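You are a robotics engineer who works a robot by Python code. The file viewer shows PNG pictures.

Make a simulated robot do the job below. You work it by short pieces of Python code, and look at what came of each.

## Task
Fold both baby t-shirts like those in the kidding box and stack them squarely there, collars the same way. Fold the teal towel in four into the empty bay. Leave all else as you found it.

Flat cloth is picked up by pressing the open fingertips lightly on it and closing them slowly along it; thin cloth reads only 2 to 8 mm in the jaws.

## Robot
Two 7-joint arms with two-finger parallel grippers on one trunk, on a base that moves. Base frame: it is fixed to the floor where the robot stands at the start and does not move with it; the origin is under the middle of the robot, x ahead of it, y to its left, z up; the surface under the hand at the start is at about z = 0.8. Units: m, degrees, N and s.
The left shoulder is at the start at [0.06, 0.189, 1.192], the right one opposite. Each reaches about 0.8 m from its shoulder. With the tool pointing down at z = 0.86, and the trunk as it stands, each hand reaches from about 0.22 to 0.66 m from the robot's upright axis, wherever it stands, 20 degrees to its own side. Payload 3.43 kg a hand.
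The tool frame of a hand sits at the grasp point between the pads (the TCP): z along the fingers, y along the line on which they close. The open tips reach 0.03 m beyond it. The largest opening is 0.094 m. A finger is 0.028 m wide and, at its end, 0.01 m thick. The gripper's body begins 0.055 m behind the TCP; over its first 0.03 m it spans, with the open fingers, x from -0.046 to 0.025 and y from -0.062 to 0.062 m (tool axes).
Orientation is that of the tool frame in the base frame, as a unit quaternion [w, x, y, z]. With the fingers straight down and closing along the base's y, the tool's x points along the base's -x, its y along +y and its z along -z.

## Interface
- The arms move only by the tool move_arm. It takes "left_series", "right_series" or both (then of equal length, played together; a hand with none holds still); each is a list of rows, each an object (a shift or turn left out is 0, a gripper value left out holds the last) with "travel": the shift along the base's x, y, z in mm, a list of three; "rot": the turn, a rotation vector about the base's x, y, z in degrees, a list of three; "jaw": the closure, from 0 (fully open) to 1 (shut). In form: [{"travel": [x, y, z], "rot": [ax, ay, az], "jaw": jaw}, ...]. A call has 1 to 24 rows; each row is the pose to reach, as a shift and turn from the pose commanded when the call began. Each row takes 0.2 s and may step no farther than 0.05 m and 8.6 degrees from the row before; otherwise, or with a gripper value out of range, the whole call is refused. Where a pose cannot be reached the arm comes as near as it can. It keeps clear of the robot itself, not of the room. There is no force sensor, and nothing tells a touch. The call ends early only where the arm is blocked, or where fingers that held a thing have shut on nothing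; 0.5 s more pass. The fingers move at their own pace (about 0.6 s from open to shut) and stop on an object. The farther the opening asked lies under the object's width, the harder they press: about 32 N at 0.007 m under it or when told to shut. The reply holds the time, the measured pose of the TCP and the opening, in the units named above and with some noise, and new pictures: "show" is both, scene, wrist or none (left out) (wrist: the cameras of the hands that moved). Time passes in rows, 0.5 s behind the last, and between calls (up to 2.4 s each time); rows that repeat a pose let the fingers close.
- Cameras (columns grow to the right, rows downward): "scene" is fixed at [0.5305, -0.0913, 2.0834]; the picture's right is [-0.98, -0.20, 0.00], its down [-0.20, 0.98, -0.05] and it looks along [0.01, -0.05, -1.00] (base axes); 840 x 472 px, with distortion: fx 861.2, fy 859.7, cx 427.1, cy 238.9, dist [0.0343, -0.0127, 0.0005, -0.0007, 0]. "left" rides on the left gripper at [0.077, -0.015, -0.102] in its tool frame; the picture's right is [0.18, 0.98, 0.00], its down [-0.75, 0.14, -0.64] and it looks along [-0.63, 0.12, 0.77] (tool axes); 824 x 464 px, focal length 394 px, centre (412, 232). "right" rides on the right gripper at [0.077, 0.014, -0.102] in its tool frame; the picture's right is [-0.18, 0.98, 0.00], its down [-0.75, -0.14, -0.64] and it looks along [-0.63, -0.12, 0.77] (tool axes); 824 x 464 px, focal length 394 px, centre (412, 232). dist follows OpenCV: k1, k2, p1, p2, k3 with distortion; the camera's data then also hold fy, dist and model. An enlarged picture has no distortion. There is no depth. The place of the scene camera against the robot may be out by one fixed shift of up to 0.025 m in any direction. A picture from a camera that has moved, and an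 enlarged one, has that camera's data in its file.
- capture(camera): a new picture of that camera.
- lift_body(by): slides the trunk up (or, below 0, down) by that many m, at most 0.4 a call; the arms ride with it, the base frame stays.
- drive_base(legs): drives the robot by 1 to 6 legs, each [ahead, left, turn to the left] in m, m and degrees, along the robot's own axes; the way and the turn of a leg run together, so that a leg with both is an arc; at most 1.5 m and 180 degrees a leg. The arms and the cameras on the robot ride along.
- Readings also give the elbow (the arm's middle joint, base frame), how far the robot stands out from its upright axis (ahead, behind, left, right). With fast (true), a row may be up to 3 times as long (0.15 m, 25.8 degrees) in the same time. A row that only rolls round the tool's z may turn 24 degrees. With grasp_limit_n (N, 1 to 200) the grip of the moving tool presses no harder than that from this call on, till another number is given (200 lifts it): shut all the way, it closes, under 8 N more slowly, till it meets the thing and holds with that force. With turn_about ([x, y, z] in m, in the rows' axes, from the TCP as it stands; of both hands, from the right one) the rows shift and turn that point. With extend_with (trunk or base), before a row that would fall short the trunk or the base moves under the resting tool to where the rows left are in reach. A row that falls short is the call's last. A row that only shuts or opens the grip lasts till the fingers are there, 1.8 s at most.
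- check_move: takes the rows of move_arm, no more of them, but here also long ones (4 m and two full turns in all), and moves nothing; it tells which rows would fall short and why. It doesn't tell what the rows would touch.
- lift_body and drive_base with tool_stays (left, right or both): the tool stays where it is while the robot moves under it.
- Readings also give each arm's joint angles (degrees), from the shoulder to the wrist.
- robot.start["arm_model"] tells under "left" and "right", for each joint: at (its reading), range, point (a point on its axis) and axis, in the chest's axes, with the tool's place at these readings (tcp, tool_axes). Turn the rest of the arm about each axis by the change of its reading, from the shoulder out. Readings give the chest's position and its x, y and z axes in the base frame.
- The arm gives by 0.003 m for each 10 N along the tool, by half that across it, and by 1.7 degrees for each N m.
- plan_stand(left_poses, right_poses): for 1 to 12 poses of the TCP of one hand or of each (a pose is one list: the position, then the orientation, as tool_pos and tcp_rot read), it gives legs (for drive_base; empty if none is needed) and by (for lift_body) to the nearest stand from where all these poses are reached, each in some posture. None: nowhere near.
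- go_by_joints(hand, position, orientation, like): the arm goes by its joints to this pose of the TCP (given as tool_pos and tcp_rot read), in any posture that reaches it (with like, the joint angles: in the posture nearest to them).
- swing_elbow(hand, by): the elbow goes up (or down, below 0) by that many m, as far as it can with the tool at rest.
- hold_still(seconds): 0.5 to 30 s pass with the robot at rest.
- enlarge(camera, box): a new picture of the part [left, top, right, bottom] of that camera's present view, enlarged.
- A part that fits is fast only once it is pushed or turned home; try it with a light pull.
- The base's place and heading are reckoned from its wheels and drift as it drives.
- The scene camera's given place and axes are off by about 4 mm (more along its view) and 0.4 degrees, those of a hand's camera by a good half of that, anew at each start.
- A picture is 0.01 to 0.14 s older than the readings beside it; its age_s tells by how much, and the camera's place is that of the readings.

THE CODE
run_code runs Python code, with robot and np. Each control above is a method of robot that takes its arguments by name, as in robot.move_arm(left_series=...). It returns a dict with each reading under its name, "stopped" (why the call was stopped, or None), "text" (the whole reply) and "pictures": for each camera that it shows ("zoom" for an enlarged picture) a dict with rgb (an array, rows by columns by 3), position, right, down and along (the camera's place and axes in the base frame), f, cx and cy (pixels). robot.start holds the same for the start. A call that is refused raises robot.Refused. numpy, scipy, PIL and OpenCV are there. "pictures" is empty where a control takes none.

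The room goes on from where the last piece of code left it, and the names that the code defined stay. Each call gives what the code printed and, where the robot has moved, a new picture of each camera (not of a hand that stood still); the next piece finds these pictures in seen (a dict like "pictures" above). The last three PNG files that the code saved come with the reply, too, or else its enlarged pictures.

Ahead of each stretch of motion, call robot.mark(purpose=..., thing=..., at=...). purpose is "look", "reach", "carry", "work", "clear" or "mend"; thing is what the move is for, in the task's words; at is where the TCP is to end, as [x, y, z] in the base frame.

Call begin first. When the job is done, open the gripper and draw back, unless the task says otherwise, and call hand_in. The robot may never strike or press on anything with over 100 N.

Request:
begin()

```text
The code runs in /workdir/runs/start0.
t: 0.0
left_tool_pos: [0.4321, 0.154, 0.9892]
left_tcp_rot: [0.003, 0.004, 1.0, -0.001]
left_width: 0.094
left_joint angles: [-5.4, 25.4, 22.8, 103.0, 0.0, 28.4, 5.0]
left_elbow: [0.2691, 0.1691, 1.416]
right_tool_pos: [0.3141, -0.1602, 0.95]
right_tcp_rot: [-0.003, 0.001, 1.0, -0.001]
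right_width: 0.094
right_joint angles: [-6.5, 17.8, 31.3, 124.7, -0.3, 6.5, 7.0]
right_elbow: [0.2501, -0.167, 1.421]
trunk travel left (down, up): [-0.764, 0.226]
robot x, y, heading: [-0.0012, 0.0002, -0.1]
stands out: [0.48, 0.23, 0.26, 0.26]
chest position: [0.0017, -0.0, 1.1917]
chest axes: [[1.0, 0.0, -0.0015], [0.0, 1.0, 0.0], [0.0015, 0.0, 1.0]]
at 0 s; pictures: scene, right, left
```

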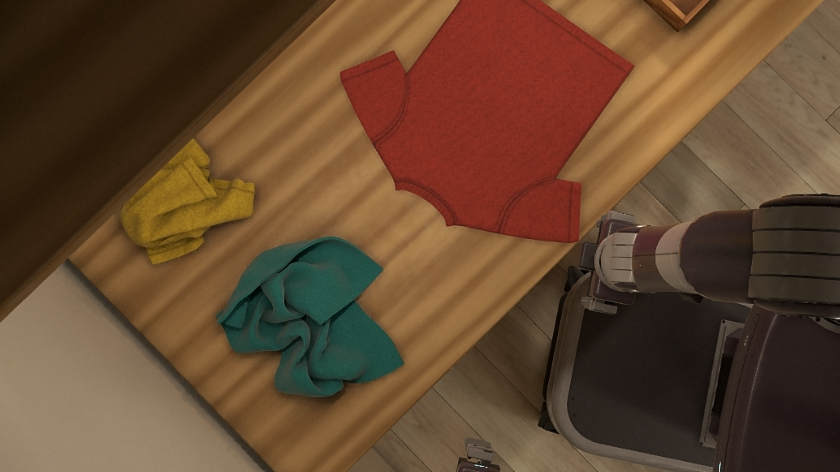

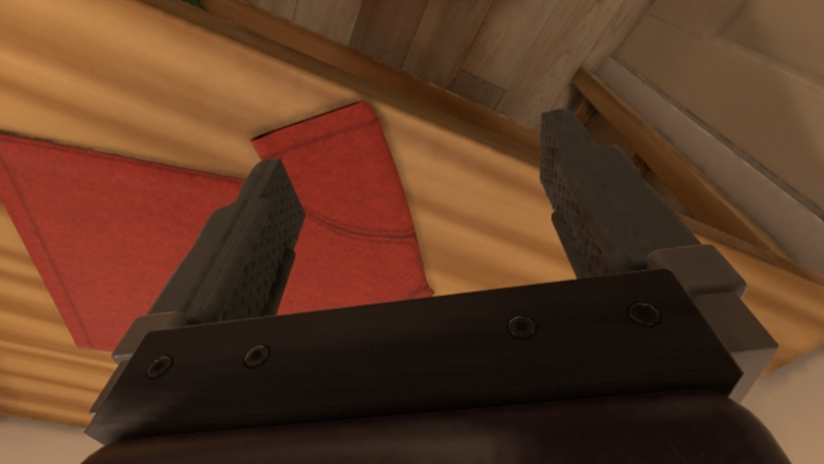

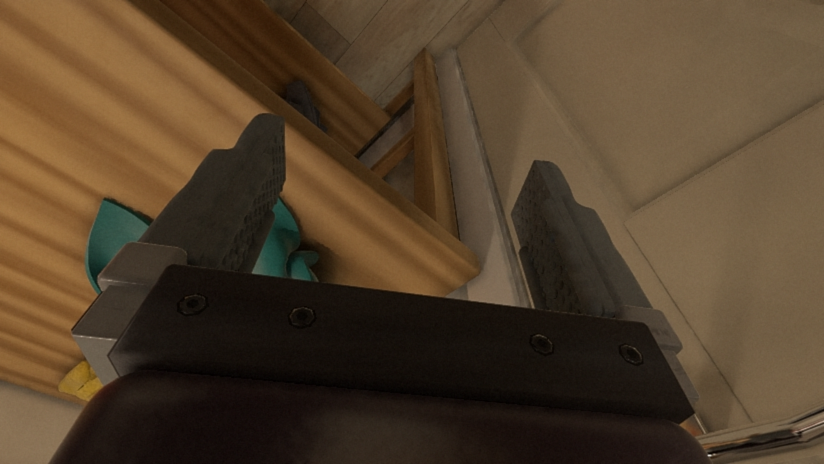

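```python
import numpy as np, cv2
from PIL import Image
print(robot.start.keys())
for k,v in robot.start['pictures'].items():
    print(k,{a:(b if a!='rgb' else b.shape) for a,b in v.items()})
print(robot.start['arm_model'])
print(robot.start['text'])
r=robot.enlarge(camera='scene',box=[560,0,840,160]); Image.fromarray(r['pictures']['zoom']['rgb']).save('a.png')
r=robot.enlarge(camera='scene',box=[80,110,440,410]); Image.fromarray(r['pictures']['zoom']['rgb']).save('b.png')
r=robot.enlarge(camera='scene',box=[300,0,680,260]); Image.fromarray(r['pictures']['zoom']['rgb']).save('c.png')
print({a:(b if a!='rgb' else b.shape) for a,b in r['pictures']['zoom'].items()})
```

```text
dict_keys(['stopped', 'text', 't', 'left_tool_pos', 'left_tcp_rot', 'left_width', 'left_joint angles', 'left_elbow', 'right_tool_pos', 'right_tcp_rot', 'right_width', 'right_joint angles', 'right_elbow', 'trunk travel left (down, up)', 'robot x, y, heading', 'stands out', 'chest position', 'chest axes', 'pictures', 'arm_model'])
scene {'position': array([ 0.5305, -0.0913,  2.0834]), 'right': array([-0.9795, -0.2013,  0.    ]), 'down': array([-0.2011,  0.9785, -0.0466]), 'along': array([ 0.0094, -0.0457, -0.9989]), 'f': 861.2, 'cx': 427.1, 'cy': 238.9, 'fy': 859.7, 'dist': array([ 0.0343, -0.0127,  0.0005, -0.0007,  0.    ]), 'model': 'radial', 'age_s': 0.095, 'rgb': (472, 840, 3)}
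right {'position': array([ 0.2376, -0.1456,  1.052 ]), 'right': array([ 0.1846,  0.9828, -0.0019]), 'down': array([ 0.7569, -0.1408,  0.6383]), 'along': array([ 0.6269, -0.1193, -0.7699]), 'f': 393.7, 'cx': 412.0, 'cy': 232.0, 'age_s': 0.071, 'rgb': (464, 824, 3)}
left {'position': array([0.3544, 0.1399, 1.0912]), 'right': array([-0.1791,  0.9839, -0.002 ]), 'down': array([0.7489, 0.1375, 0.6482]), 'along': array([ 0.638 ,  0.1146, -0.7614]), 'f': 393.7, 'cx': 412.0, 'cy': 232.0, 'age_s': 0.077, 'rgb': (464, 824, 3)}
{'left': {'at': [-5.37, 25.39, 22.76, 102.96, 0.02, 28.39, 4.95], 'range': [[-129.0, 129.0], [-18.0, 155.0], [-26.0, 95.0], [2.0, 147.0], [-164.0, 164.0], [-115.0, 55.0], [-172.0, 172.0]], 'point': [[0.0584, 0.1888, -0.0995], [0.0582, 0.1888, 0.0005], [0.1258, 0.1825, 0.144], [0.2664, 0.1692, 0.2243], [0.3384, 0.1625, 0.1654], [0.4271, 0.1542, 0.0045], [0.4278, 0.1541, -0.0655]], 'axis': [[-0.0015, 0.0, 1.0], [0.0936, 0.9956, 0.0001], [0.0936, 0.9956, 0.0001], [0.0936, 0.9956, 0.0001], [-0.4824, 0.0452, 0.8748], [0.0932, 0.9956, 0.0], [-0.0102, 0.001, 0.9999]], 'slides': [False, False, False, False, False, False, False], 'tcp': [0.4292, 0.154, -0.2005], 'tool_axes': [[-0.9999, 0.007, -0.0102], [0.007, 1.0, -0.0009], [0.0102, -0.001, -0.9999]]}, 'right': {'at': [-6.53, 17.83, 31.31, 124.67, -0.31, 6.48, 6.98], 'range': [[-129.0, 129.0], [-18.0, 155.0], [-26.0, 95.0], [2.0, 147.0], [-164.0, 164.0], [-115.0, 55.0], [-172.0, 172.0]], 'point': [[0.0584, -0.1888, -0.0995], [0.0582, -0.1888, 0.0005], [0.1063, -0.1833, 0.1517], [0.248, -0.1671, 0.2295], [0.2916, -0.1621, 0.1473], [0.3116, -0.1598, -0.0355], [0.3114, -0.1599, -0.1055]], 'axis': [[0.0015, 0.0, -1.0], [-0.1137, 0.9935, -0.0002], [-0.1137, 0.9935, -0.0002], [-0.1137, 0.9935, -0.0002], [0.1087, 0.0123, -0.994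], [-0.1191, 0.9929, -0.0008], [-0.0034, -0.0012, -1.0]], 'slides': [False, False, False, False, False, False, False], 'tcp': [0.3109, -0.1601, -0.2405], 'tool_axes': [[-1.0, 0.0025, 0.0034], [0.0025, 1.0, -0.0012], [-0.0034, -0.0012, -1.0]]}}
t: 0.0
left_tool_pos: [0.4321, 0.154, 0.9892]
left_tcp_rot: [0.003, 0.004, 1.0, -0.001]
left_width: 0.094
left_joint angles: [-5.4, 25.4, 22.8, 103.0, 0.0, 28.4, 5.0]
left_elbow: [0.2691, 0.1691, 1.416]
right_tool_pos: [0.3141, -0.1602, 0.95]
right_tcp_rot: [-0.003, 0.001, 1.0, -0.001]
right_width: 0.094
right_joint angles: [-6.5, 17.8, 31.3, 124.7, -0.3, 6.5, 7.0]
right_elbow: [0.2501, -0.167, 1.421]
trunk travel left (down, up): [-0.764, 0.226]
robot x, y, heading: [-0.0012, 0.0002, -0.1]
stands out: [0.48, 0.23, 0.26, 0.26]
chest position: [0.0017, -0.0, 1.1917]
chest axes: [[1.0, 0.0, -0.0015], [0.0, 1.0, 0.0], [0.0015, 0.0, 1.0]]
{'position': array([ 0.5305, -0.0913,  2.0834]), 'right': array([-0.9795, -0.2013,  0.    ]), 'down': array([-0.2011,  0.9785, -0.0466]), 'along': array([ 0.0094, -0.0457, -0.9989]), 'f': 1572.1, 'cx': 305.5, 'cy': 435.8, 'age_s': 0.095, 'rgb': (475, 840, 3)}
at 0 s; pictures: a.png, b.png, c.png
```

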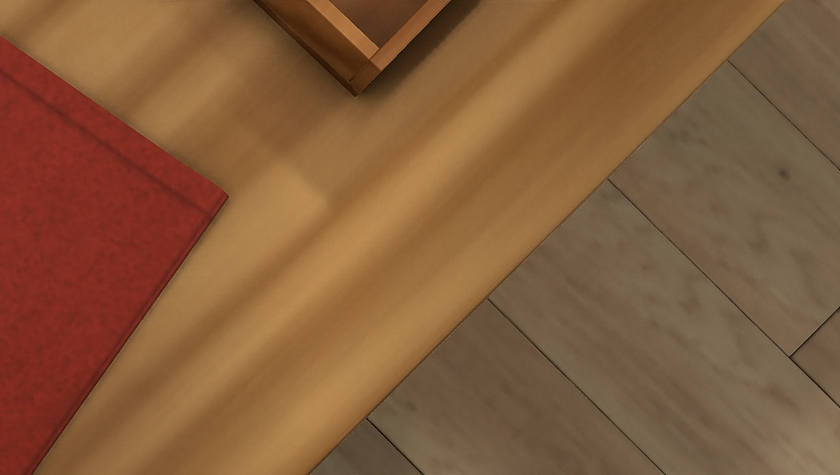

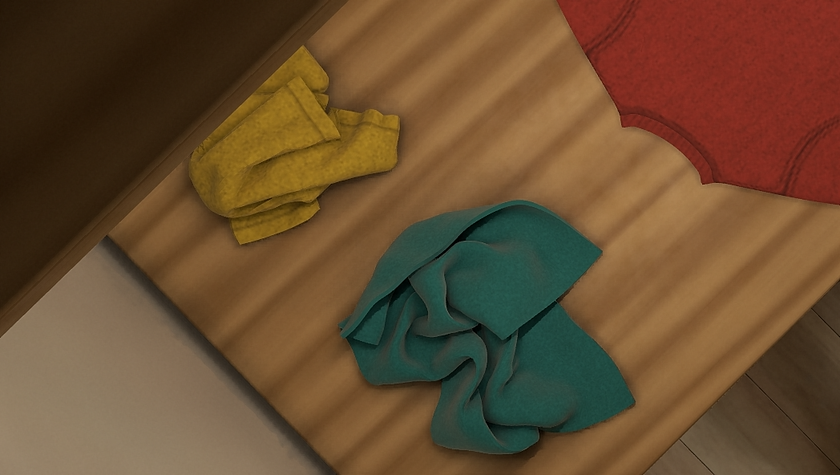

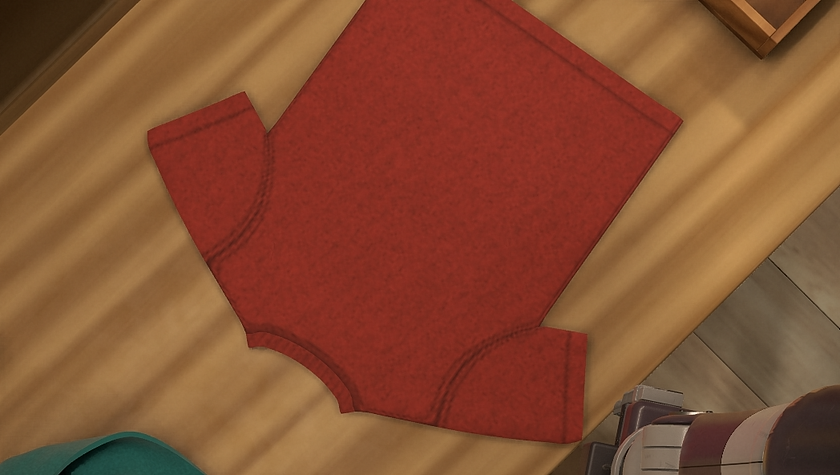

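```python
from scipy.spatial.transform import Rotation as Rot
def ray(c,uv):
    uv=np.atleast_2d(np.array(uv,float))
    if 'dist' in c and c.get('dist') is not None:
        K=np.array([[c['f'],0,c['cx']],[0,c.get('fy',c['f']),c['cy']],[0,0,1]])
        n=cv2.undistortPoints(uv.reshape(-1,1,2),K,np.array(c['dist'])).reshape(-1,2)
    else:
        n=(uv-[c['cx'],c['cy']])/c['f']
    return n[:,:1]*c['right']+n[:,1:]*c['down']+c['along']
def bp(c,uv,z=0.8):
    d=ray(c,uv); t=(z-c['position'][2])/d[:,2]
    return c['position']+t[:,None]*d
def proj(c,P):
    P=np.atleast_2d(np.array(P,float))-c['position']
    x=P@c['right'];y=P@c['down'];z=P@c['along']
    a=x/z;b=y/z
    if 'dist' in c and c.get('dist') is not None:
        k1,k2,p1,p2,k3=c['dist'];r2=a*a+b*b
        s=1+k1*r2+k2*r2*r2+k3*r2**3
        a,b=a*s+2*p1*a*b+p2*(r2+2*a*a), b*s+p1*(r2+2*b*b)+2*p2*a*b
    u=c['f']*a+c['cx'];v=c.get('fy',c['f'])*b+c['cy']
    u=np.where(z>0,u,-1e4);v=np.where(z>0,v,-1e4)
    return np.stack([u,v],1)
S=robot.start['pictures']['scene']
np.set_printoptions(precision=4,suppress=True,linewidth=150)
for n,p in dict(edge1=(346,471),edge2=(825,0),edge3=(560,268),leftend1=(67,260),leftend2=(272,470),boxcorner=(679,32),hemR=(634,67),sl1=(580,182),sl2=(579,242),colR=(454,225),colL=(396,190),sl3=(340,72),sl4=(394,50),armL=(406,73),armR=(556,178),towel=(310,315),yellow=(185,205),c00=(0,0),c10=(839,0),c01=(0,471),c11=(839,471)).items():
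    print(n,bp(S,p)[0])
print(proj(S,[robot.start['right_tool_pos'],robot.start['left_tool_pos']]))
for k in ['left','right']:
    Image.fromarray(robot.start['pictures'][k]['rgb']).save(k+'0.png')
```

```text
edge1 [0.5904 0.2088 0.8   ]
edge2 [ 0.0302 -0.6223  0.8   ]
edge3 [ 0.34   -0.1473  0.8   ]
leftend1 [ 1.0585 -0.0121  0.8   ]
leftend2 [0.697  0.2289 0.8   ]
boxcorner [ 0.2345 -0.5318  0.8   ]
hemR [ 0.2903 -0.4663  0.8   ]
sl1 [ 0.3358 -0.2796  0.8   ]
sl2 [ 0.3199 -0.1911  0.8   ]
colR [ 0.5074 -0.1785  0.8   ]
colL [ 0.6029 -0.2125  0.8   ]
sl3 [ 0.7214 -0.3701  0.8   ]
sl4 [ 0.6487 -0.4193  0.8   ]
armL [ 0.624  -0.3887  0.8   ]
armR [ 0.3721 -0.2783  0.8   ]
towel [ 0.69   -0.0041  0.8   ]
yellow [ 0.9061 -0.1271  0.8   ]
c00 [ 1.2405 -0.3728  0.8   ]
c10 [ 0.0099 -0.6263  0.8   ]
c01 [1.0841 0.3076 0.8   ]
c11 [-0.1155  0.0617  0.8   ]
[[598.8829 260.8773]
 [464.6141 486.8957]]
at 0 s; pictures: left0.png, right0.png
```

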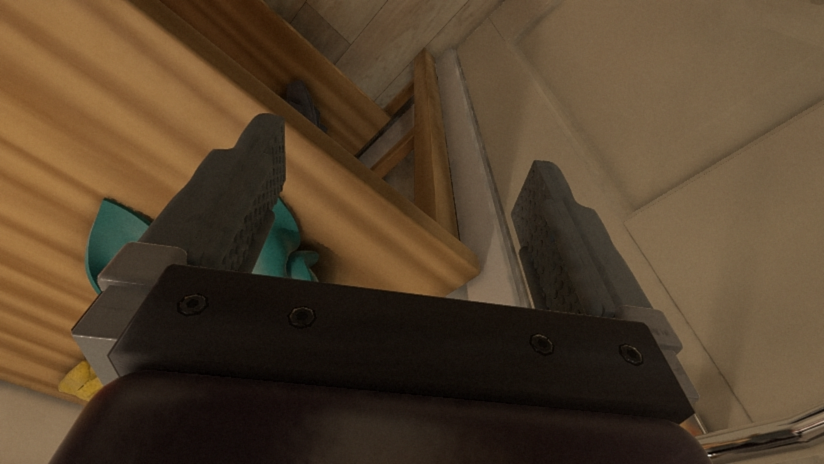

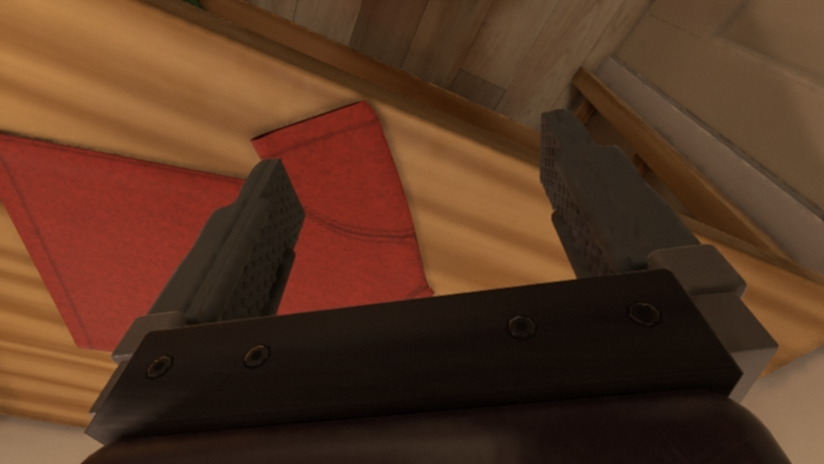

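```python
TH=np.radians(-34.0)
A=np.array([np.cos(TH),np.sin(TH),0]); L=np.array([-np.sin(TH),np.cos(TH),0]); Z=np.array([0,0,1.])
RT=np.stack([A,L,Z],1)   # bench->base
def T2B(p): return np.array(p,float)@RT.T
def B2T(p): return np.array(p,float)@RT
def ortho(c,ar=(0.3,1.05),lr=(-0.9,0.7),res=0.0015,z=0.8,grid=0.1,name=None):
    aa=np.arange(ar[1],ar[0],-res); ll=np.arange(lr[1],lr[0],-res)
    LL,AA=np.meshgrid(ll,aa)
    P=T2B(np.stack([AA.ravel(),LL.ravel(),np.full(AA.size,z)],1))
    uv=proj(c,P).astype(np.float32)
    im=cv2.remap(c['rgb'],uv[:,0].reshape(AA.shape),uv[:,1].reshape(AA.shape),cv2.INTER_CUBIC)
    im=np.ascontiguousarray(im)
    if grid:
        ov=im.copy()
        for a in np.arange(np.ceil(ar[0]/grid)*grid,ar[1],grid):
            y=int(round((ar[1]-a)/res)); cv2.line(ov,(0,y),(im.shape[1],y),(255,255,255),1); cv2.putText(im,'%.2f'%a,(2,y-2),0,0.4,(255,255,0),1);cv2.putText(ov,'%.2f'%a,(2,y-2),0,0.4,(255,255,0),1)
        for l in np.arange(np.ceil(lr[0]/grid)*grid,lr[1],grid):
            x=int(round((lr[1]-l)/res)); cv2.line(ov,(x,0),(x,im.shape[0]),(255,255,255),1); cv2.putText(im,'%.2f'%l,(x+2,12),0,0.4,(255,255,0),1);cv2.putText(ov,'%.2f'%l,(x+2,12),0,0.4,(255,255,0),1)
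        im=cv2.addWeighted(ov,0.3,im,0.7,0)
    if name: Image.fromarray(im).save(name)
    return im
P0=robot.start['pictures']
ortho(S,name='a.png');ortho(P0['right'],ar=(0.2,1.2),name='b.png');ortho(P0['left'],ar=(0.2,1.2),name='c.png')
for n,p in dict(edge1=(346,471),edge2=(825,0),edge3=(560,268),leftend1=(67,260),leftend2=(272,470)).items(): print(n,B2T(bp(S,p)[0]))
print(B2T(bp(P0['right'],[(0,415),(85,425),(360,101),(252,139),(433,295)])))
print(B2T(bp(P0['left'],[(0,380),(80,400),(480,270)])))
for z in (0.1,0.2,0.3): print(z,bp(S,[(548,400),(565,295),(570,445)],z))
```

```text
edge1 [0.3727 0.5032 0.8   ]
edge2 [ 0.373 -0.499  0.8  ]
edge3 [0.3643 0.068  0.8   ]
leftend1 [0.8843 0.5819 0.8   ]
leftend2 [0.4498 0.5795 0.8   ]
[[ 0.9895 -0.2908  0.8   ]
 [ 0.9767 -0.1874  0.8   ]
 [ 0.382   0.0194  0.8   ]
 [ 0.4375 -0.0409  0.8   ]
 [ 0.5343  0.1441  0.8   ]]
[[1.0065 0.2595 0.8   ]
 [0.9908 0.3598 0.8   ]
 [0.3808 0.5752 0.8   ]]
0.1 [[ 0.2047  0.1234  0.1   ]
 [ 0.2129 -0.1193  0.1   ]
 [ 0.1362  0.2128  0.1   ]]
0.2 [[ 0.2211  0.1126  0.2   ]
 [ 0.2289 -0.1179  0.2   ]
 [ 0.1561  0.1975  0.2   ]]
0.3 [[ 0.2376  0.1018  0.3   ]
 [ 0.2449 -0.1164  0.3   ]
 [ 0.176   0.1821  0.3   ]]
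at 0 s; pictures: a.png, b.png, c.png
```

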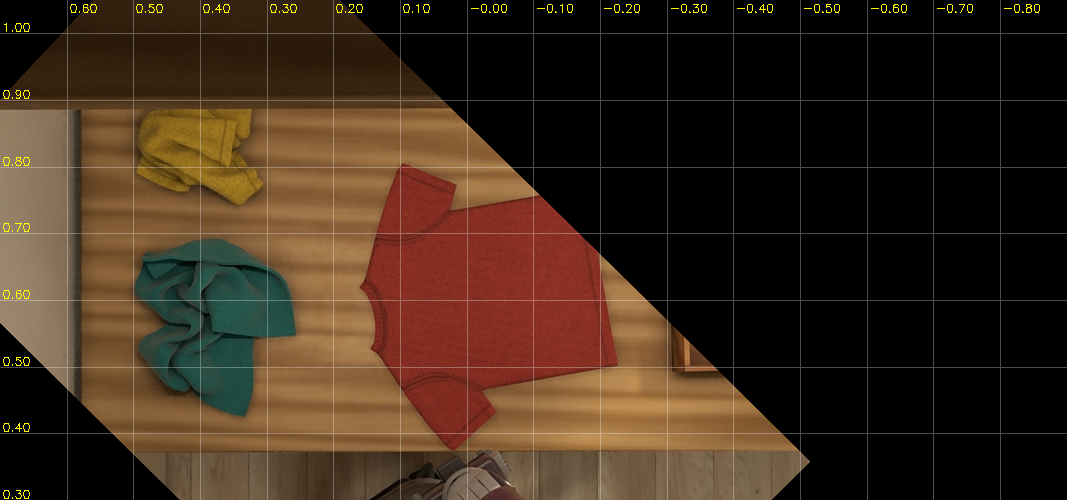

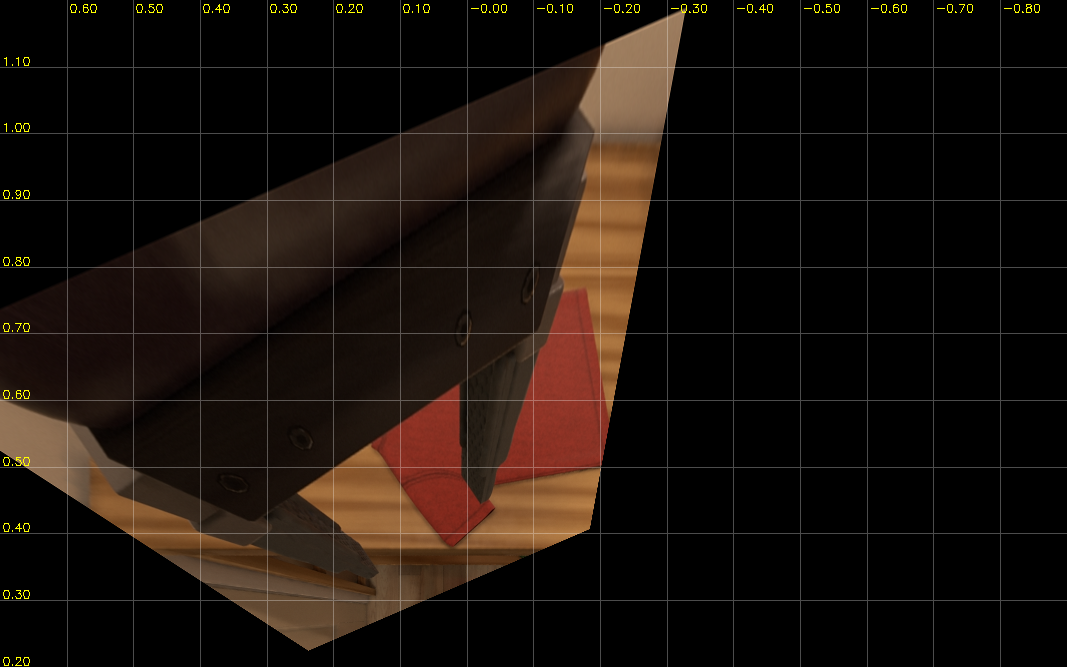

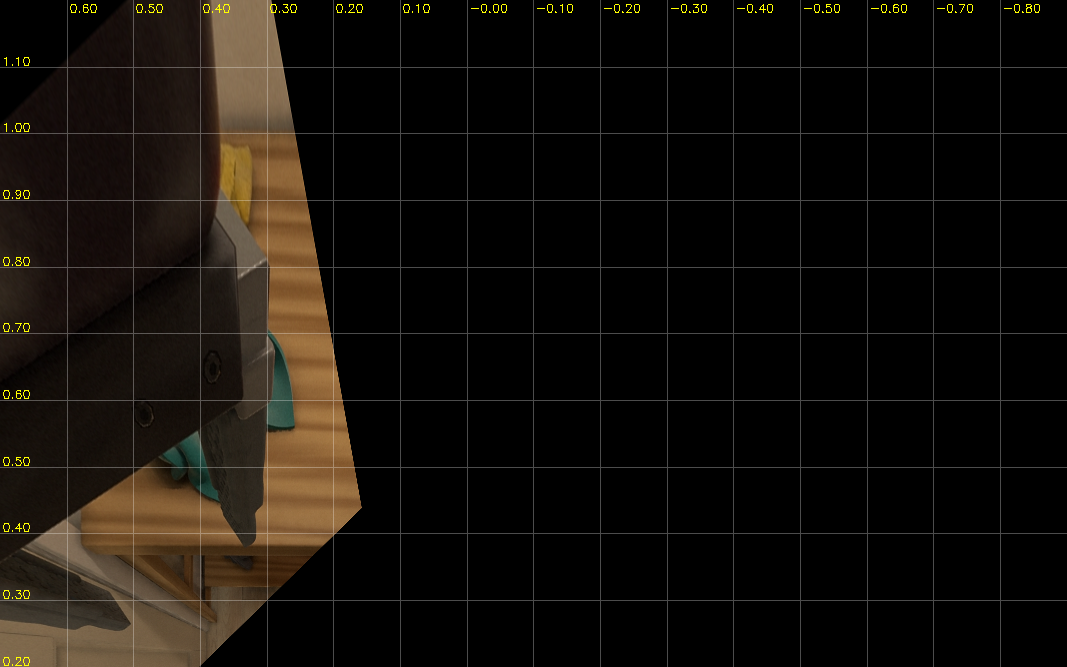

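```python
def q2R(q): return Rot.from_quat([q[1],q[2],q[3],q[0]]).as_matrix()
def R2q(R):
    q=Rot.from_matrix(R).as_quat(); return [float(q[3]),float(q[0]),float(q[1]),float(q[2])]
R0=np.array([[-1,0,0],[0,1,0],[0,0,-1.]])
def ori(yaw=0,lean=(0,0)):
    """bench-frame orientation -> base R. yaw about z; lean=(deg toward +a, deg toward +l) of the finger direction"""
    R=Rot.from_rotvec([0,0,np.radians(yaw)]).as_matrix()@R0
    R=Rot.from_rotvec(np.radians([lean[1],-lean[0],0])).as_matrix()@R
    return RT@R
ST={}
def upd(r,keep=()):
    ST['r']=r
    for h in ('left','right'):
        if h not in keep:
            ST[h]=dict(p=np.array(r[h+'_tool_pos']),R=q2R(r[h+'_tcp_rot']),jaw=ST.get(h,{}).get('jaw',0.0))
def rep(r):
    for h in ('left','right'):
        R=RT.T@q2R(r[h+'_tcp_rot'])
        print(h,'tcp',B2T(r[h+'_tool_pos']),'z',R[:,2].round(2),'y',R[:,1].round(2),'w',r[h+'_width'],'J',r[h+'_joint angles'],'elb',B2T(r[h+'_elbow']).round(2))
    x,y,hd=r['robot x, y, heading']; print('t',r['t'],'base',B2T([x,y,0])[:2],round(hd+34,1),'chest z',r['chest position'][2],'stopped',r['stopped'])
upd(robot.start)
robot.mark(purpose='reach',thing='red baby t-shirt',at=T2B([0.39,-0.21,0.95]).tolist())
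tgt=T2B([0.07,-0.05,0]); th=np.radians(-33.9)
d=Rot.from_rotvec([0,0,-th/2]).apply(tgt)/(np.sin(th/2)/(th/2))
print(d)
r=robot.drive_base(legs=[[float(d[0]),float(d[1]),-33.9]]); upd(r); rep(r); print(r['text'])
```

```text
[ 0.053  -0.0693  0.    ]
left tcp [0.5025 0.1017 0.9897] z [ 0.01 -0.   -1.  ] y [ 0.01  1.   -0.  ] w 0.094 J [-5.4, 25.4, 22.7, 102.9, 0.0, 28.5, 5.0] elb [0.34 0.12 1.42]
right tcp [ 0.3821 -0.2114  0.9502] z [-0.01 -0.   -1.  ] y [ 0.01  1.   -0.  ] w 0.094 J [-6.5, 17.8, 31.3, 124.7, -0.2, 6.5, 6.9] elb [ 0.32 -0.22  1.42]
t 2.2 base [ 0.0719 -0.0509] -0.4 chest z 1.1917 stopped None
t: 2.2
left_tool_pos: [0.4735, -0.1967, 0.9897]
left_tcp_rot: [0.003, 0.299, 0.954, -0.002]
left_width: 0.094
left_joint angles: [-5.4, 25.4, 22.7, 102.9, 0.0, 28.5, 5.0]
left_elbow: [0.3471, -0.0921, 1.4162]
right_tool_pos: [0.1986, -0.3889, 0.9502]
right_tcp_rot: [-0.003, 0.297, 0.955, 0.0]
right_width: 0.094
right_joint angles: [-6.5, 17.8, 31.3, 124.7, -0.2, 6.5, 6.9]
right_elbow: [0.142, -0.3598, 1.4209]
trunk travel left (down, up): [-0.764, 0.226]
robot x, y, heading: [0.0311, -0.0824, -34.4]
stands out: [0.48, 0.26, 0.26, 0.26]
chest position: [0.0316, -0.0806, 1.1917]
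chest axes: [[0.8253, -0.5647, -0.0011], [0.5647, 0.8253, -0.0007], [0.0013, -0.0001, 1.0]]
at 2 s; pictures: scene, right, left
```

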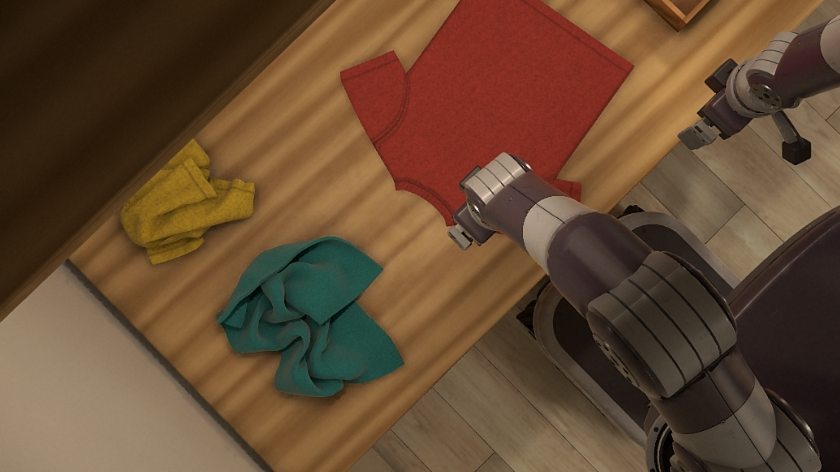

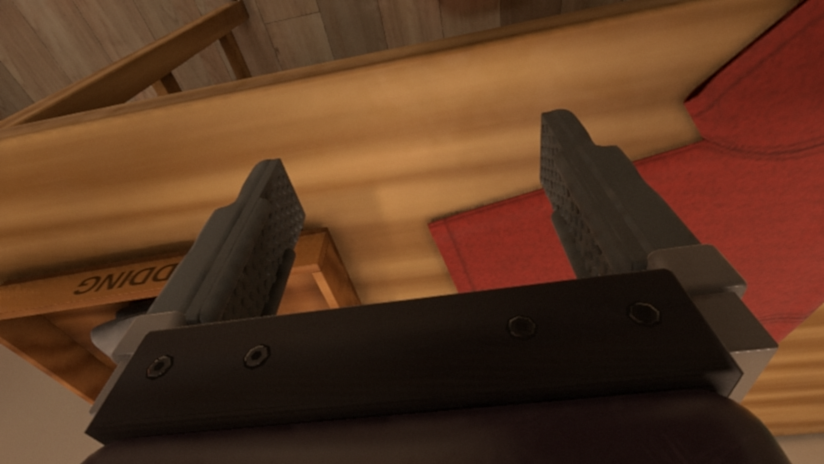

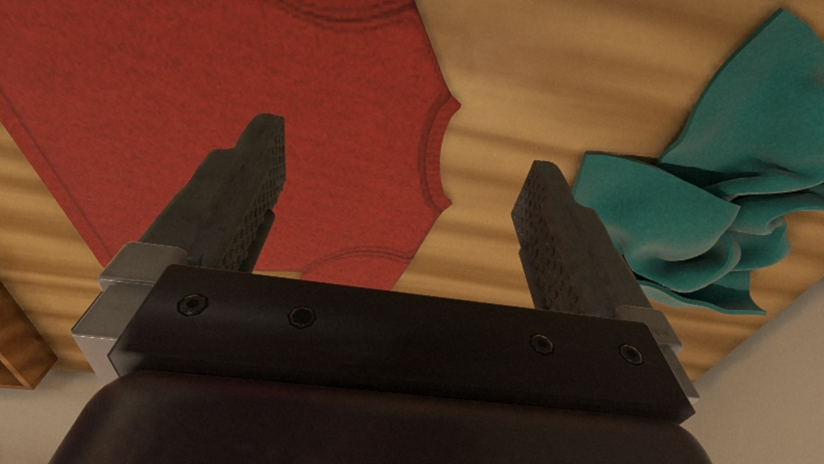

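```python
from scipy.spatial.transform import Slerp
from scipy.interpolate import PchipInterpolator
def rows_from(h,poses):
    s=ST[h]; out=[]
    for p,R,j in poses:
        out.append(dict(travel=[float(x) for x in (p-s['p'])*1000],rot=[float(x) for x in np.degrees(Rot.from_matrix(R@s['R'].T).as_rotvec())],jaw=float(np.clip(j,0,1))))
    return out
def play(left=None,right=None,show='none',**kw):
    """left/right: lists of (p_base,R_base,jaw); split in calls of <=24 rows"""
    P={h:v for h,v in (('left',left),('right',right)) if v}
    n=max(len(v) for v in P.values())
    for h in P: P[h]=list(P[h])+[P[h][-1]]*(n-len(P[h]))
    k=int(np.ceil(n/24)); cuts=np.linspace(0,n,k+1).round().astype(int)
    for i in range(k):
        a,b=cuts[i],cuts[i+1]
        r=robot.move_arm(**{h+'_series':rows_from(h,P[h][a:b]) for h in P},show=show if i==k-1 else 'none',**kw)
        bad=r['stopped'] is not None
        for h in P:
            p,R,j=P[h][b-1]
            if np.linalg.norm(np.array(r[h+'_tool_pos'])-p)>0.02: bad=True
        ST['r']=r
        for h in P:
            p,R,j=P[h][b-1]; ST[h]=dict(p=p.copy(),R=R.copy(),jaw=j)
        if bad:
            print('!! SHORT/STOPPED',r['text']); upd(r); raise RuntimeError('move stopped')
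    return r
def path(h,wps,step=0.04,astep=7.5,n=None,start=None,ease=True):
    """wps: list of (p_bench or None, R or None, jaw or None); smooth path through them"""
    s=start or (ST[h]['p'],ST[h]['R'],ST[h]['jaw'])
    ps=[s[0]];Rs=[s[1]];js=[s[2]]
    for p,R,j in wps:
        ps.append(ps[-1] if p is None else T2B(p)); Rs.append(Rs[-1] if R is None else R); js.append(js[-1] if j is None else j)
    cost=[max(np.linalg.norm(ps[i+1]-ps[i])/step,np.degrees(Rot.from_matrix(Rs[i+1]@Rs[i].T).magnitude())/astep,0.3) for i in range(len(ps)-1)]
    t=np.r_[0,np.cumsum(cost)]
    f=PchipInterpolator(t,np.array(ps)) if len(t)>2 else (lambda x: ps[0]+np.outer(x/t[-1],ps[1]-ps[0]))
    sl=Slerp(t,Rot.from_matrix(np.array(Rs)))
    N=n or max(1,int(np.ceil(t[-1])))
    while True:
        u=np.arange(1,N+1)/N
        if ease and N>3: u=0.6*u+0.4*(0.5-0.5*np.cos(np.pi*u))
        x=np.clip(u*t[-1],0,t[-1]); Pp=f(x); RR=sl(x).as_matrix(); J=np.interp(x,t,js)
        dp=np.linalg.norm(np.diff(np.vstack([ps[0],Pp]),axis=0),axis=1).max()
        allR=Rot.from_matrix(np.concatenate([Rs[0][None],RR])); dr=np.degrees((allR[1:]*allR[:-1].inv()).magnitude()).max()
        if (dp<0.049 and dr<8.4): break
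        N+=1
    return [(Pp[i],RR[i],J[i]) for i in range(N)]
def both(lw,rw,**kw):
    a=path('left',lw,**kw);b=path('right',rw,**kw); n=max(len(a),len(b))
    kw.pop('n',None)
    return path('left',lw,n=n,**kw),path('right',rw,n=n,**kw)
def chk(left=None,right=None):
    P={h:v for h,v in (('left',left),('right',right)) if v}
    n=max(len(v) for v in P.values())
    for h in P: P[h]=list(P[h])+[P[h][-1]]*(n-len(P[h]))
    idx=np.unique(np.linspace(0,n-1,min(n,24)).round().astype(int))
    r=robot.check_move(**{h+'_series':rows_from(h,[P[h][i] for i in idx]) for h in P}); print(r['text']); return r
def mark(purpose,thing,at): robot.mark(purpose=purpose,thing=thing,at=[float(x) for x in T2B(at)])
def save(im,name): Image.fromarray(im).save(name)
pr=path('right',[([0.48,-0.47,1.12],ori(0),0)])
chk(right=pr)
mark('look','folded shirts in the kidding box',[0.48,-0.47,1.12])
r=play(right=pr,show='wrist'); rep(r)
C1=r['pictures']['right']
ortho(C1,ar=(0.35,1.0),lr=(-1.0,-0.1),res=0.001,name='a.png')
```

```text
every row is in reach
left tcp [0.5034 0.1005 0.99  ] z [ 0.01 -0.   -1.  ] y [ 0.01  1.   -0.  ] w 0.094 J [-5.4, 25.4, 22.7, 102.9, 0.0, 28.5, 5.0] elb [0.34 0.12 1.42]
right tcp [ 0.4795 -0.4698  1.1201] z [-0.  0. -1.] y [0. 1. 0.] w 0.094 J [33.1, 23.8, 8.0, 93.4, 0.2, 54.8, -33.4] elb [ 0.28 -0.34  1.45]
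t 5.0 base [ 0.0719 -0.051 ] -0.4 chest z 1.1917 stopped None
at 5 s; pictures: scene, right, a.png
```

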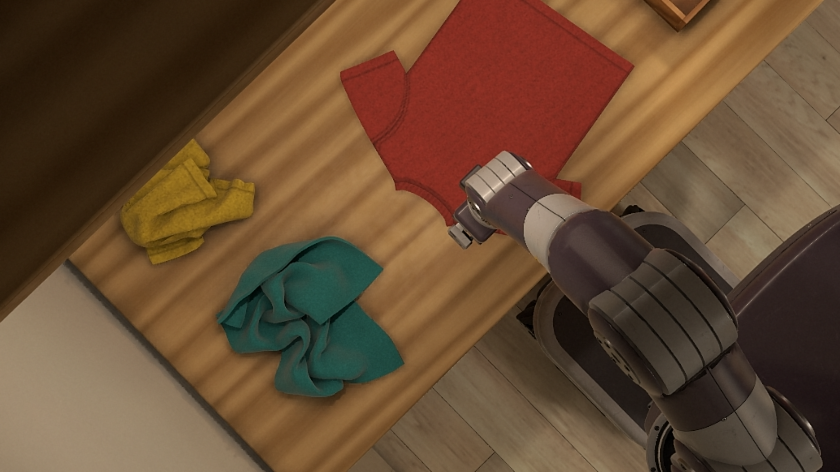

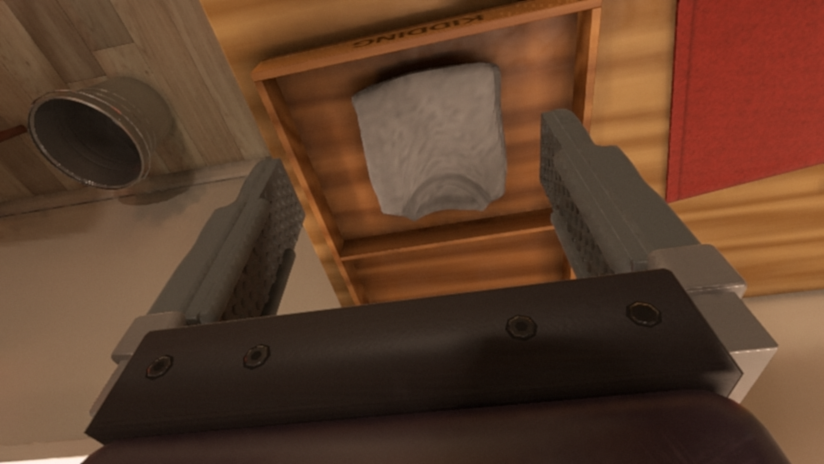

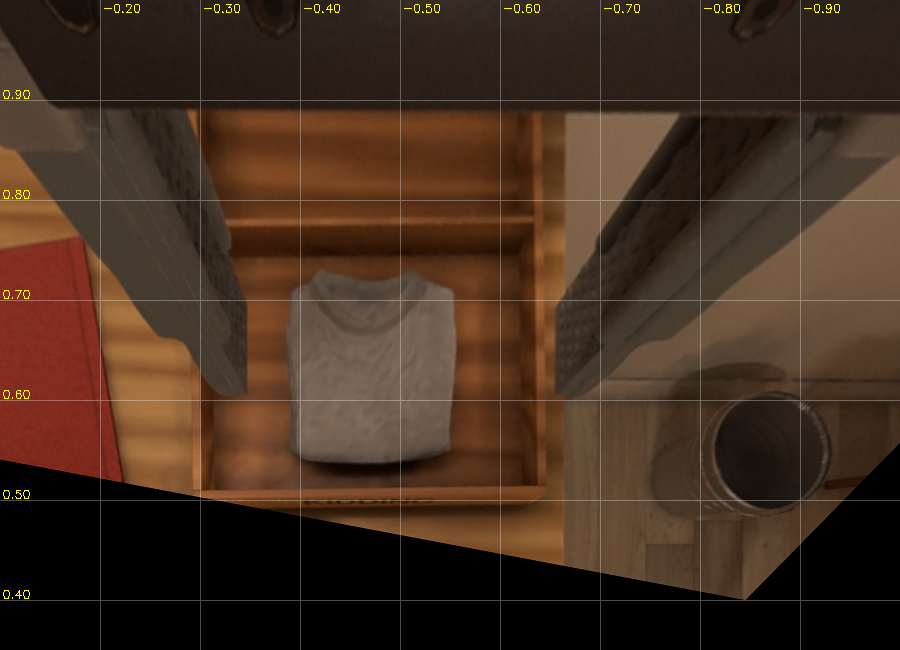

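```python
r=robot.enlarge(camera='right',box=[300,40,580,240]); Z1=r['pictures']['zoom']; save(Z1['rgb'][::-1,::-1].copy(),'a.png')
r=robot.enlarge(camera='right',box=[230,0,640,320]); Z1b=r['pictures']['zoom']; save(Z1b['rgb'][::-1,::-1].copy(),'b.png')
r=robot.enlarge(camera='left',box=[0,250,200,420]); Z2=r['pictures']['zoom']; save(Z2['rgb'][::-1,::-1].copy(),'c.png')
```

```text
at 5 s; pictures: a.png, b.png, c.png
```

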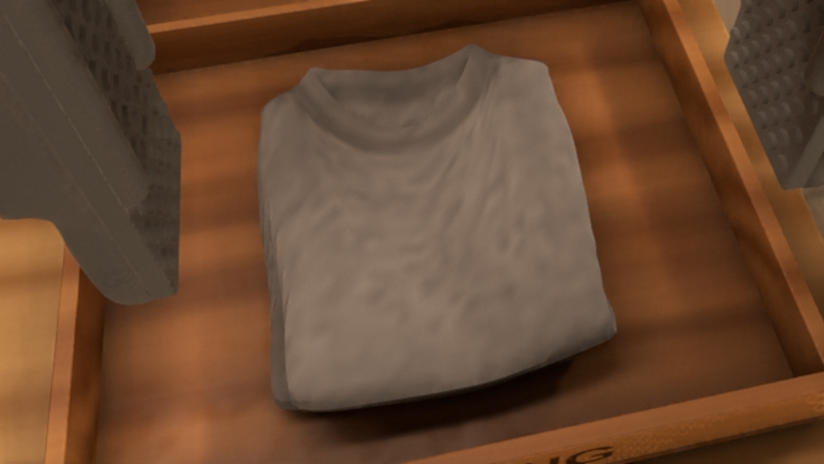

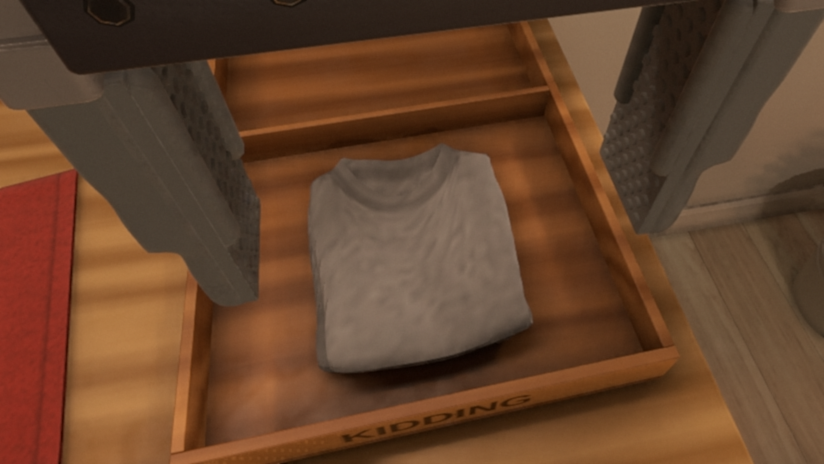

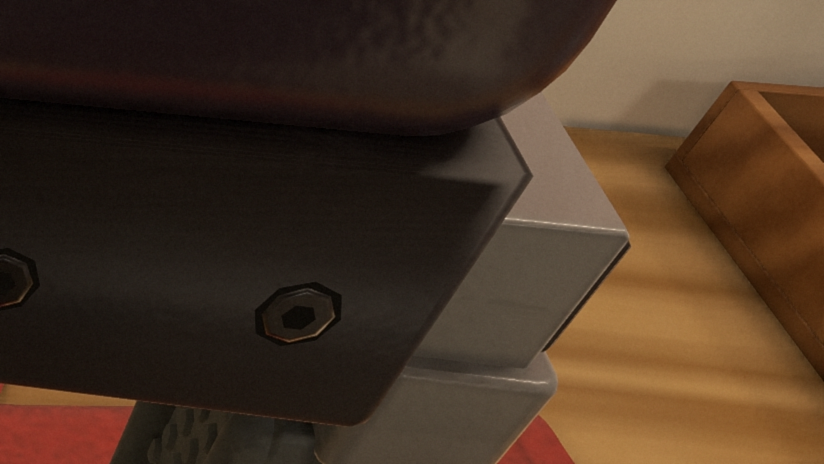

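```python
L1=robot.capture(camera='left')['pictures']['left']
r=robot.enlarge(camera='left',box=[330,60,510,240]); Z3=r['pictures']['zoom']; save(Z3['rgb'],'a.png')
def redmask(im):
    f=cv2.GaussianBlur(im.astype(np.float32),(0,0),0.8)
    return ((f[...,0]>2.35*f[...,1])&(f[...,0]>60)&(f[...,2]>0.55*f[...,1])).astype(np.uint8)
def contour_pts(m):
    cs,_=cv2.findContours(m,cv2.RETR_EXTERNAL,cv2.CHAIN_APPROX_NONE)
    return [c[:,0,:] for c in cs if len(c)>80]
for n,c in (('S',S),('R0',P0['right']),('L1',L1),('C1',C1)):
    m=redmask(c['rgb'])
    for cc in contour_pts(m):
        ap=cv2.approxPolyDP(cc.reshape(-1,1,2),2.5,True)[:,0,:]
        print(n); print(np.c_[ap,B2T(bp(c,ap))[:,:2]])
```

```text
S
[[341.      72.       0.804    0.0955]
 [352.     104.       0.7577   0.1175]
 [397.     188.       0.6198   0.1578]
 [408.     189.       0.6072   0.1471]
 [426.     198.       0.5787   0.1373]
 [441.     212.       0.548    0.136 ]
 [447.     224.       0.5289   0.1422]
 [457.     223.       0.5195   0.1305]
 [531.     238.       0.4263   0.0673]
 [574.     241.       0.3783   0.0247]
 [578.     231.       0.3847   0.0099]
 [580.     185.       0.4316  -0.0409]
 [557.     180.       0.4609  -0.0216]
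 [555.     176.       0.4673  -0.0237]
 [632.      65.       0.5056  -0.2242]
 [540.       0.       0.6727  -0.1953]
 [460.       0.       0.7572  -0.1092]
 [407.      73.       0.7336   0.0256]
 [393.      52.       0.7712   0.0183]]
R0
[[  0.     134.       0.5029  -0.2014]
 [  0.     199.       0.5675  -0.2132]
 [ 79.     345.       0.7627  -0.176 ]
 [112.     348.       0.7546  -0.1431]
 [131.     319.       0.6902  -0.1227]
 [147.     309.       0.6665  -0.1077]
 [212.     210.       0.5128  -0.0604]
 [232.     201.       0.4974  -0.047 ]
 [243.     181.       0.4752  -0.0417]]
R0
[[364.     101.       0.381    0.0218]
 [252.     140.       0.4383  -0.0408]
 [262.     158.       0.4498  -0.032 ]
 [280.     158.       0.4446  -0.0201]
 [306.     212.       0.485    0.0087]
 [279.     313.       0.6204   0.014 ]
 [361.     305.       0.5758   0.0855]
 [432.     293.       0.5321   0.142 ]
 [424.     280.       0.5189   0.1276]
 [411.     219.       0.4581   0.0884]
 [379.     122.       0.3907   0.0358]]
L1
[[  0.       0.       0.5213  -0.1674]
 [  0.     119.       0.6109  -0.2077]
 [102.     263.       0.7669  -0.1814]
 [124.     241.       0.7303  -0.1498]
 [135.     239.       0.7256  -0.1383]
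 [211.     148.       0.6087  -0.0491]
 [231.     146.       0.6039  -0.0327]
 [246.     123.       0.5812  -0.0187]
 [261.     111.       0.569   -0.0063]
 [285.     118.       0.5716   0.0117]
 [287.     178.       0.6275   0.0116]
 [274.     207.       0.6616  -0.0012]
 [276.     220.       0.677   -0.0001]
 [257.     262.       0.7375  -0.0222]
 [258.     268.       0.7464  -0.0219]
 [306.     268.       0.7377   0.0279]
 [303.     280.       0.757    0.0248]
 [389.     288.       0.7537   0.1183]
 [439.     212.       0.641    0.1499]
 [450.     204.       0.6302   0.1578]
 [441.     185.       0.6114   0.1451]
 [439.     157.       0.5845   0.1374]
 [443.     134.       0.5636   0.136 ]
 [460.     103.       0.5364   0.1431]
 [444.      81.       0.5224   0.1274]
 [415.       0.       0.475    0.0973]]
C1
[[679.       0.       0.5185  -0.2212]
 [666.     199.       0.7573  -0.1825]
 [673.     200.       0.7608  -0.1731]
 [823.     161.       0.7334  -0.0065]
 [823.       0.       0.5436  -0.088 ]]
at 5 s; pictures: a.png
```

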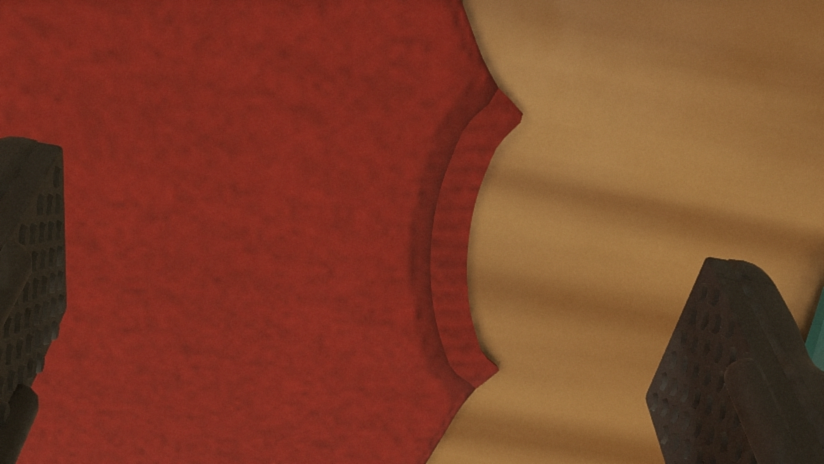

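```python
def az_line(c,uv):
    d=B2T(ray(c,uv)); o=B2T(c['position']); return o[[0,2]],d[:,0]/-d[:,2]
print(az_line(P0['left'],[(262,0),(392,118),(330,62)]))
print(az_line(P0['right'],[(248,0),(540,135),(400,70)]))
o1,k1=az_line(P0['left'],[(262,0),(392,118)]);o2,k2=az_line(P0['right'],[(248,0),(540,135)])
for z in (0.1,0.2,0.3,0.4,0.5,0.6): print(z,o1[0]+k1*(o1[1]-z),o2[0]+k2*(o2[1]-z))
save(cv2.resize(P0['left']['rgb'][0:280,130:520],None,fx=2.5,fy=2.5,interpolation=cv2.INTER_CUBIC),'a.png')
im=cv2.resize(P0['right']['rgb'][0:260,150:750],None,fx=2,fy=2,interpolation=cv2.INTER_CUBIC); save(np.clip(im*1.7,0,255).astype(np.uint8),'b.png')
r=robot.enlarge(camera='scene',box=[480,170,840,472]); save(np.clip(r['pictures']['zoom']['rgb']*1.4,0,255).astype(np.uint8),'c.png')
```

```text
(array([0.2156, 1.0912]), array([0.3592, 0.3612, 0.3607]))
(array([0.2784, 1.052 ]), array([0.2929, 0.3056, 0.2982]))
0.1 [0.5717 0.5736] [0.5572 0.5693]
0.2 [0.5357 0.5375] [0.528  0.5388]
0.3 [0.4998 0.5014] [0.4987 0.5082]
0.4 [0.4639 0.4653] [0.4694 0.4776]
0.5 [0.428  0.4291] [0.4401 0.4471]
0.6 [0.392 0.393] [0.4108 0.4165]
at 5 s; pictures: a.png, b.png, c.png
```

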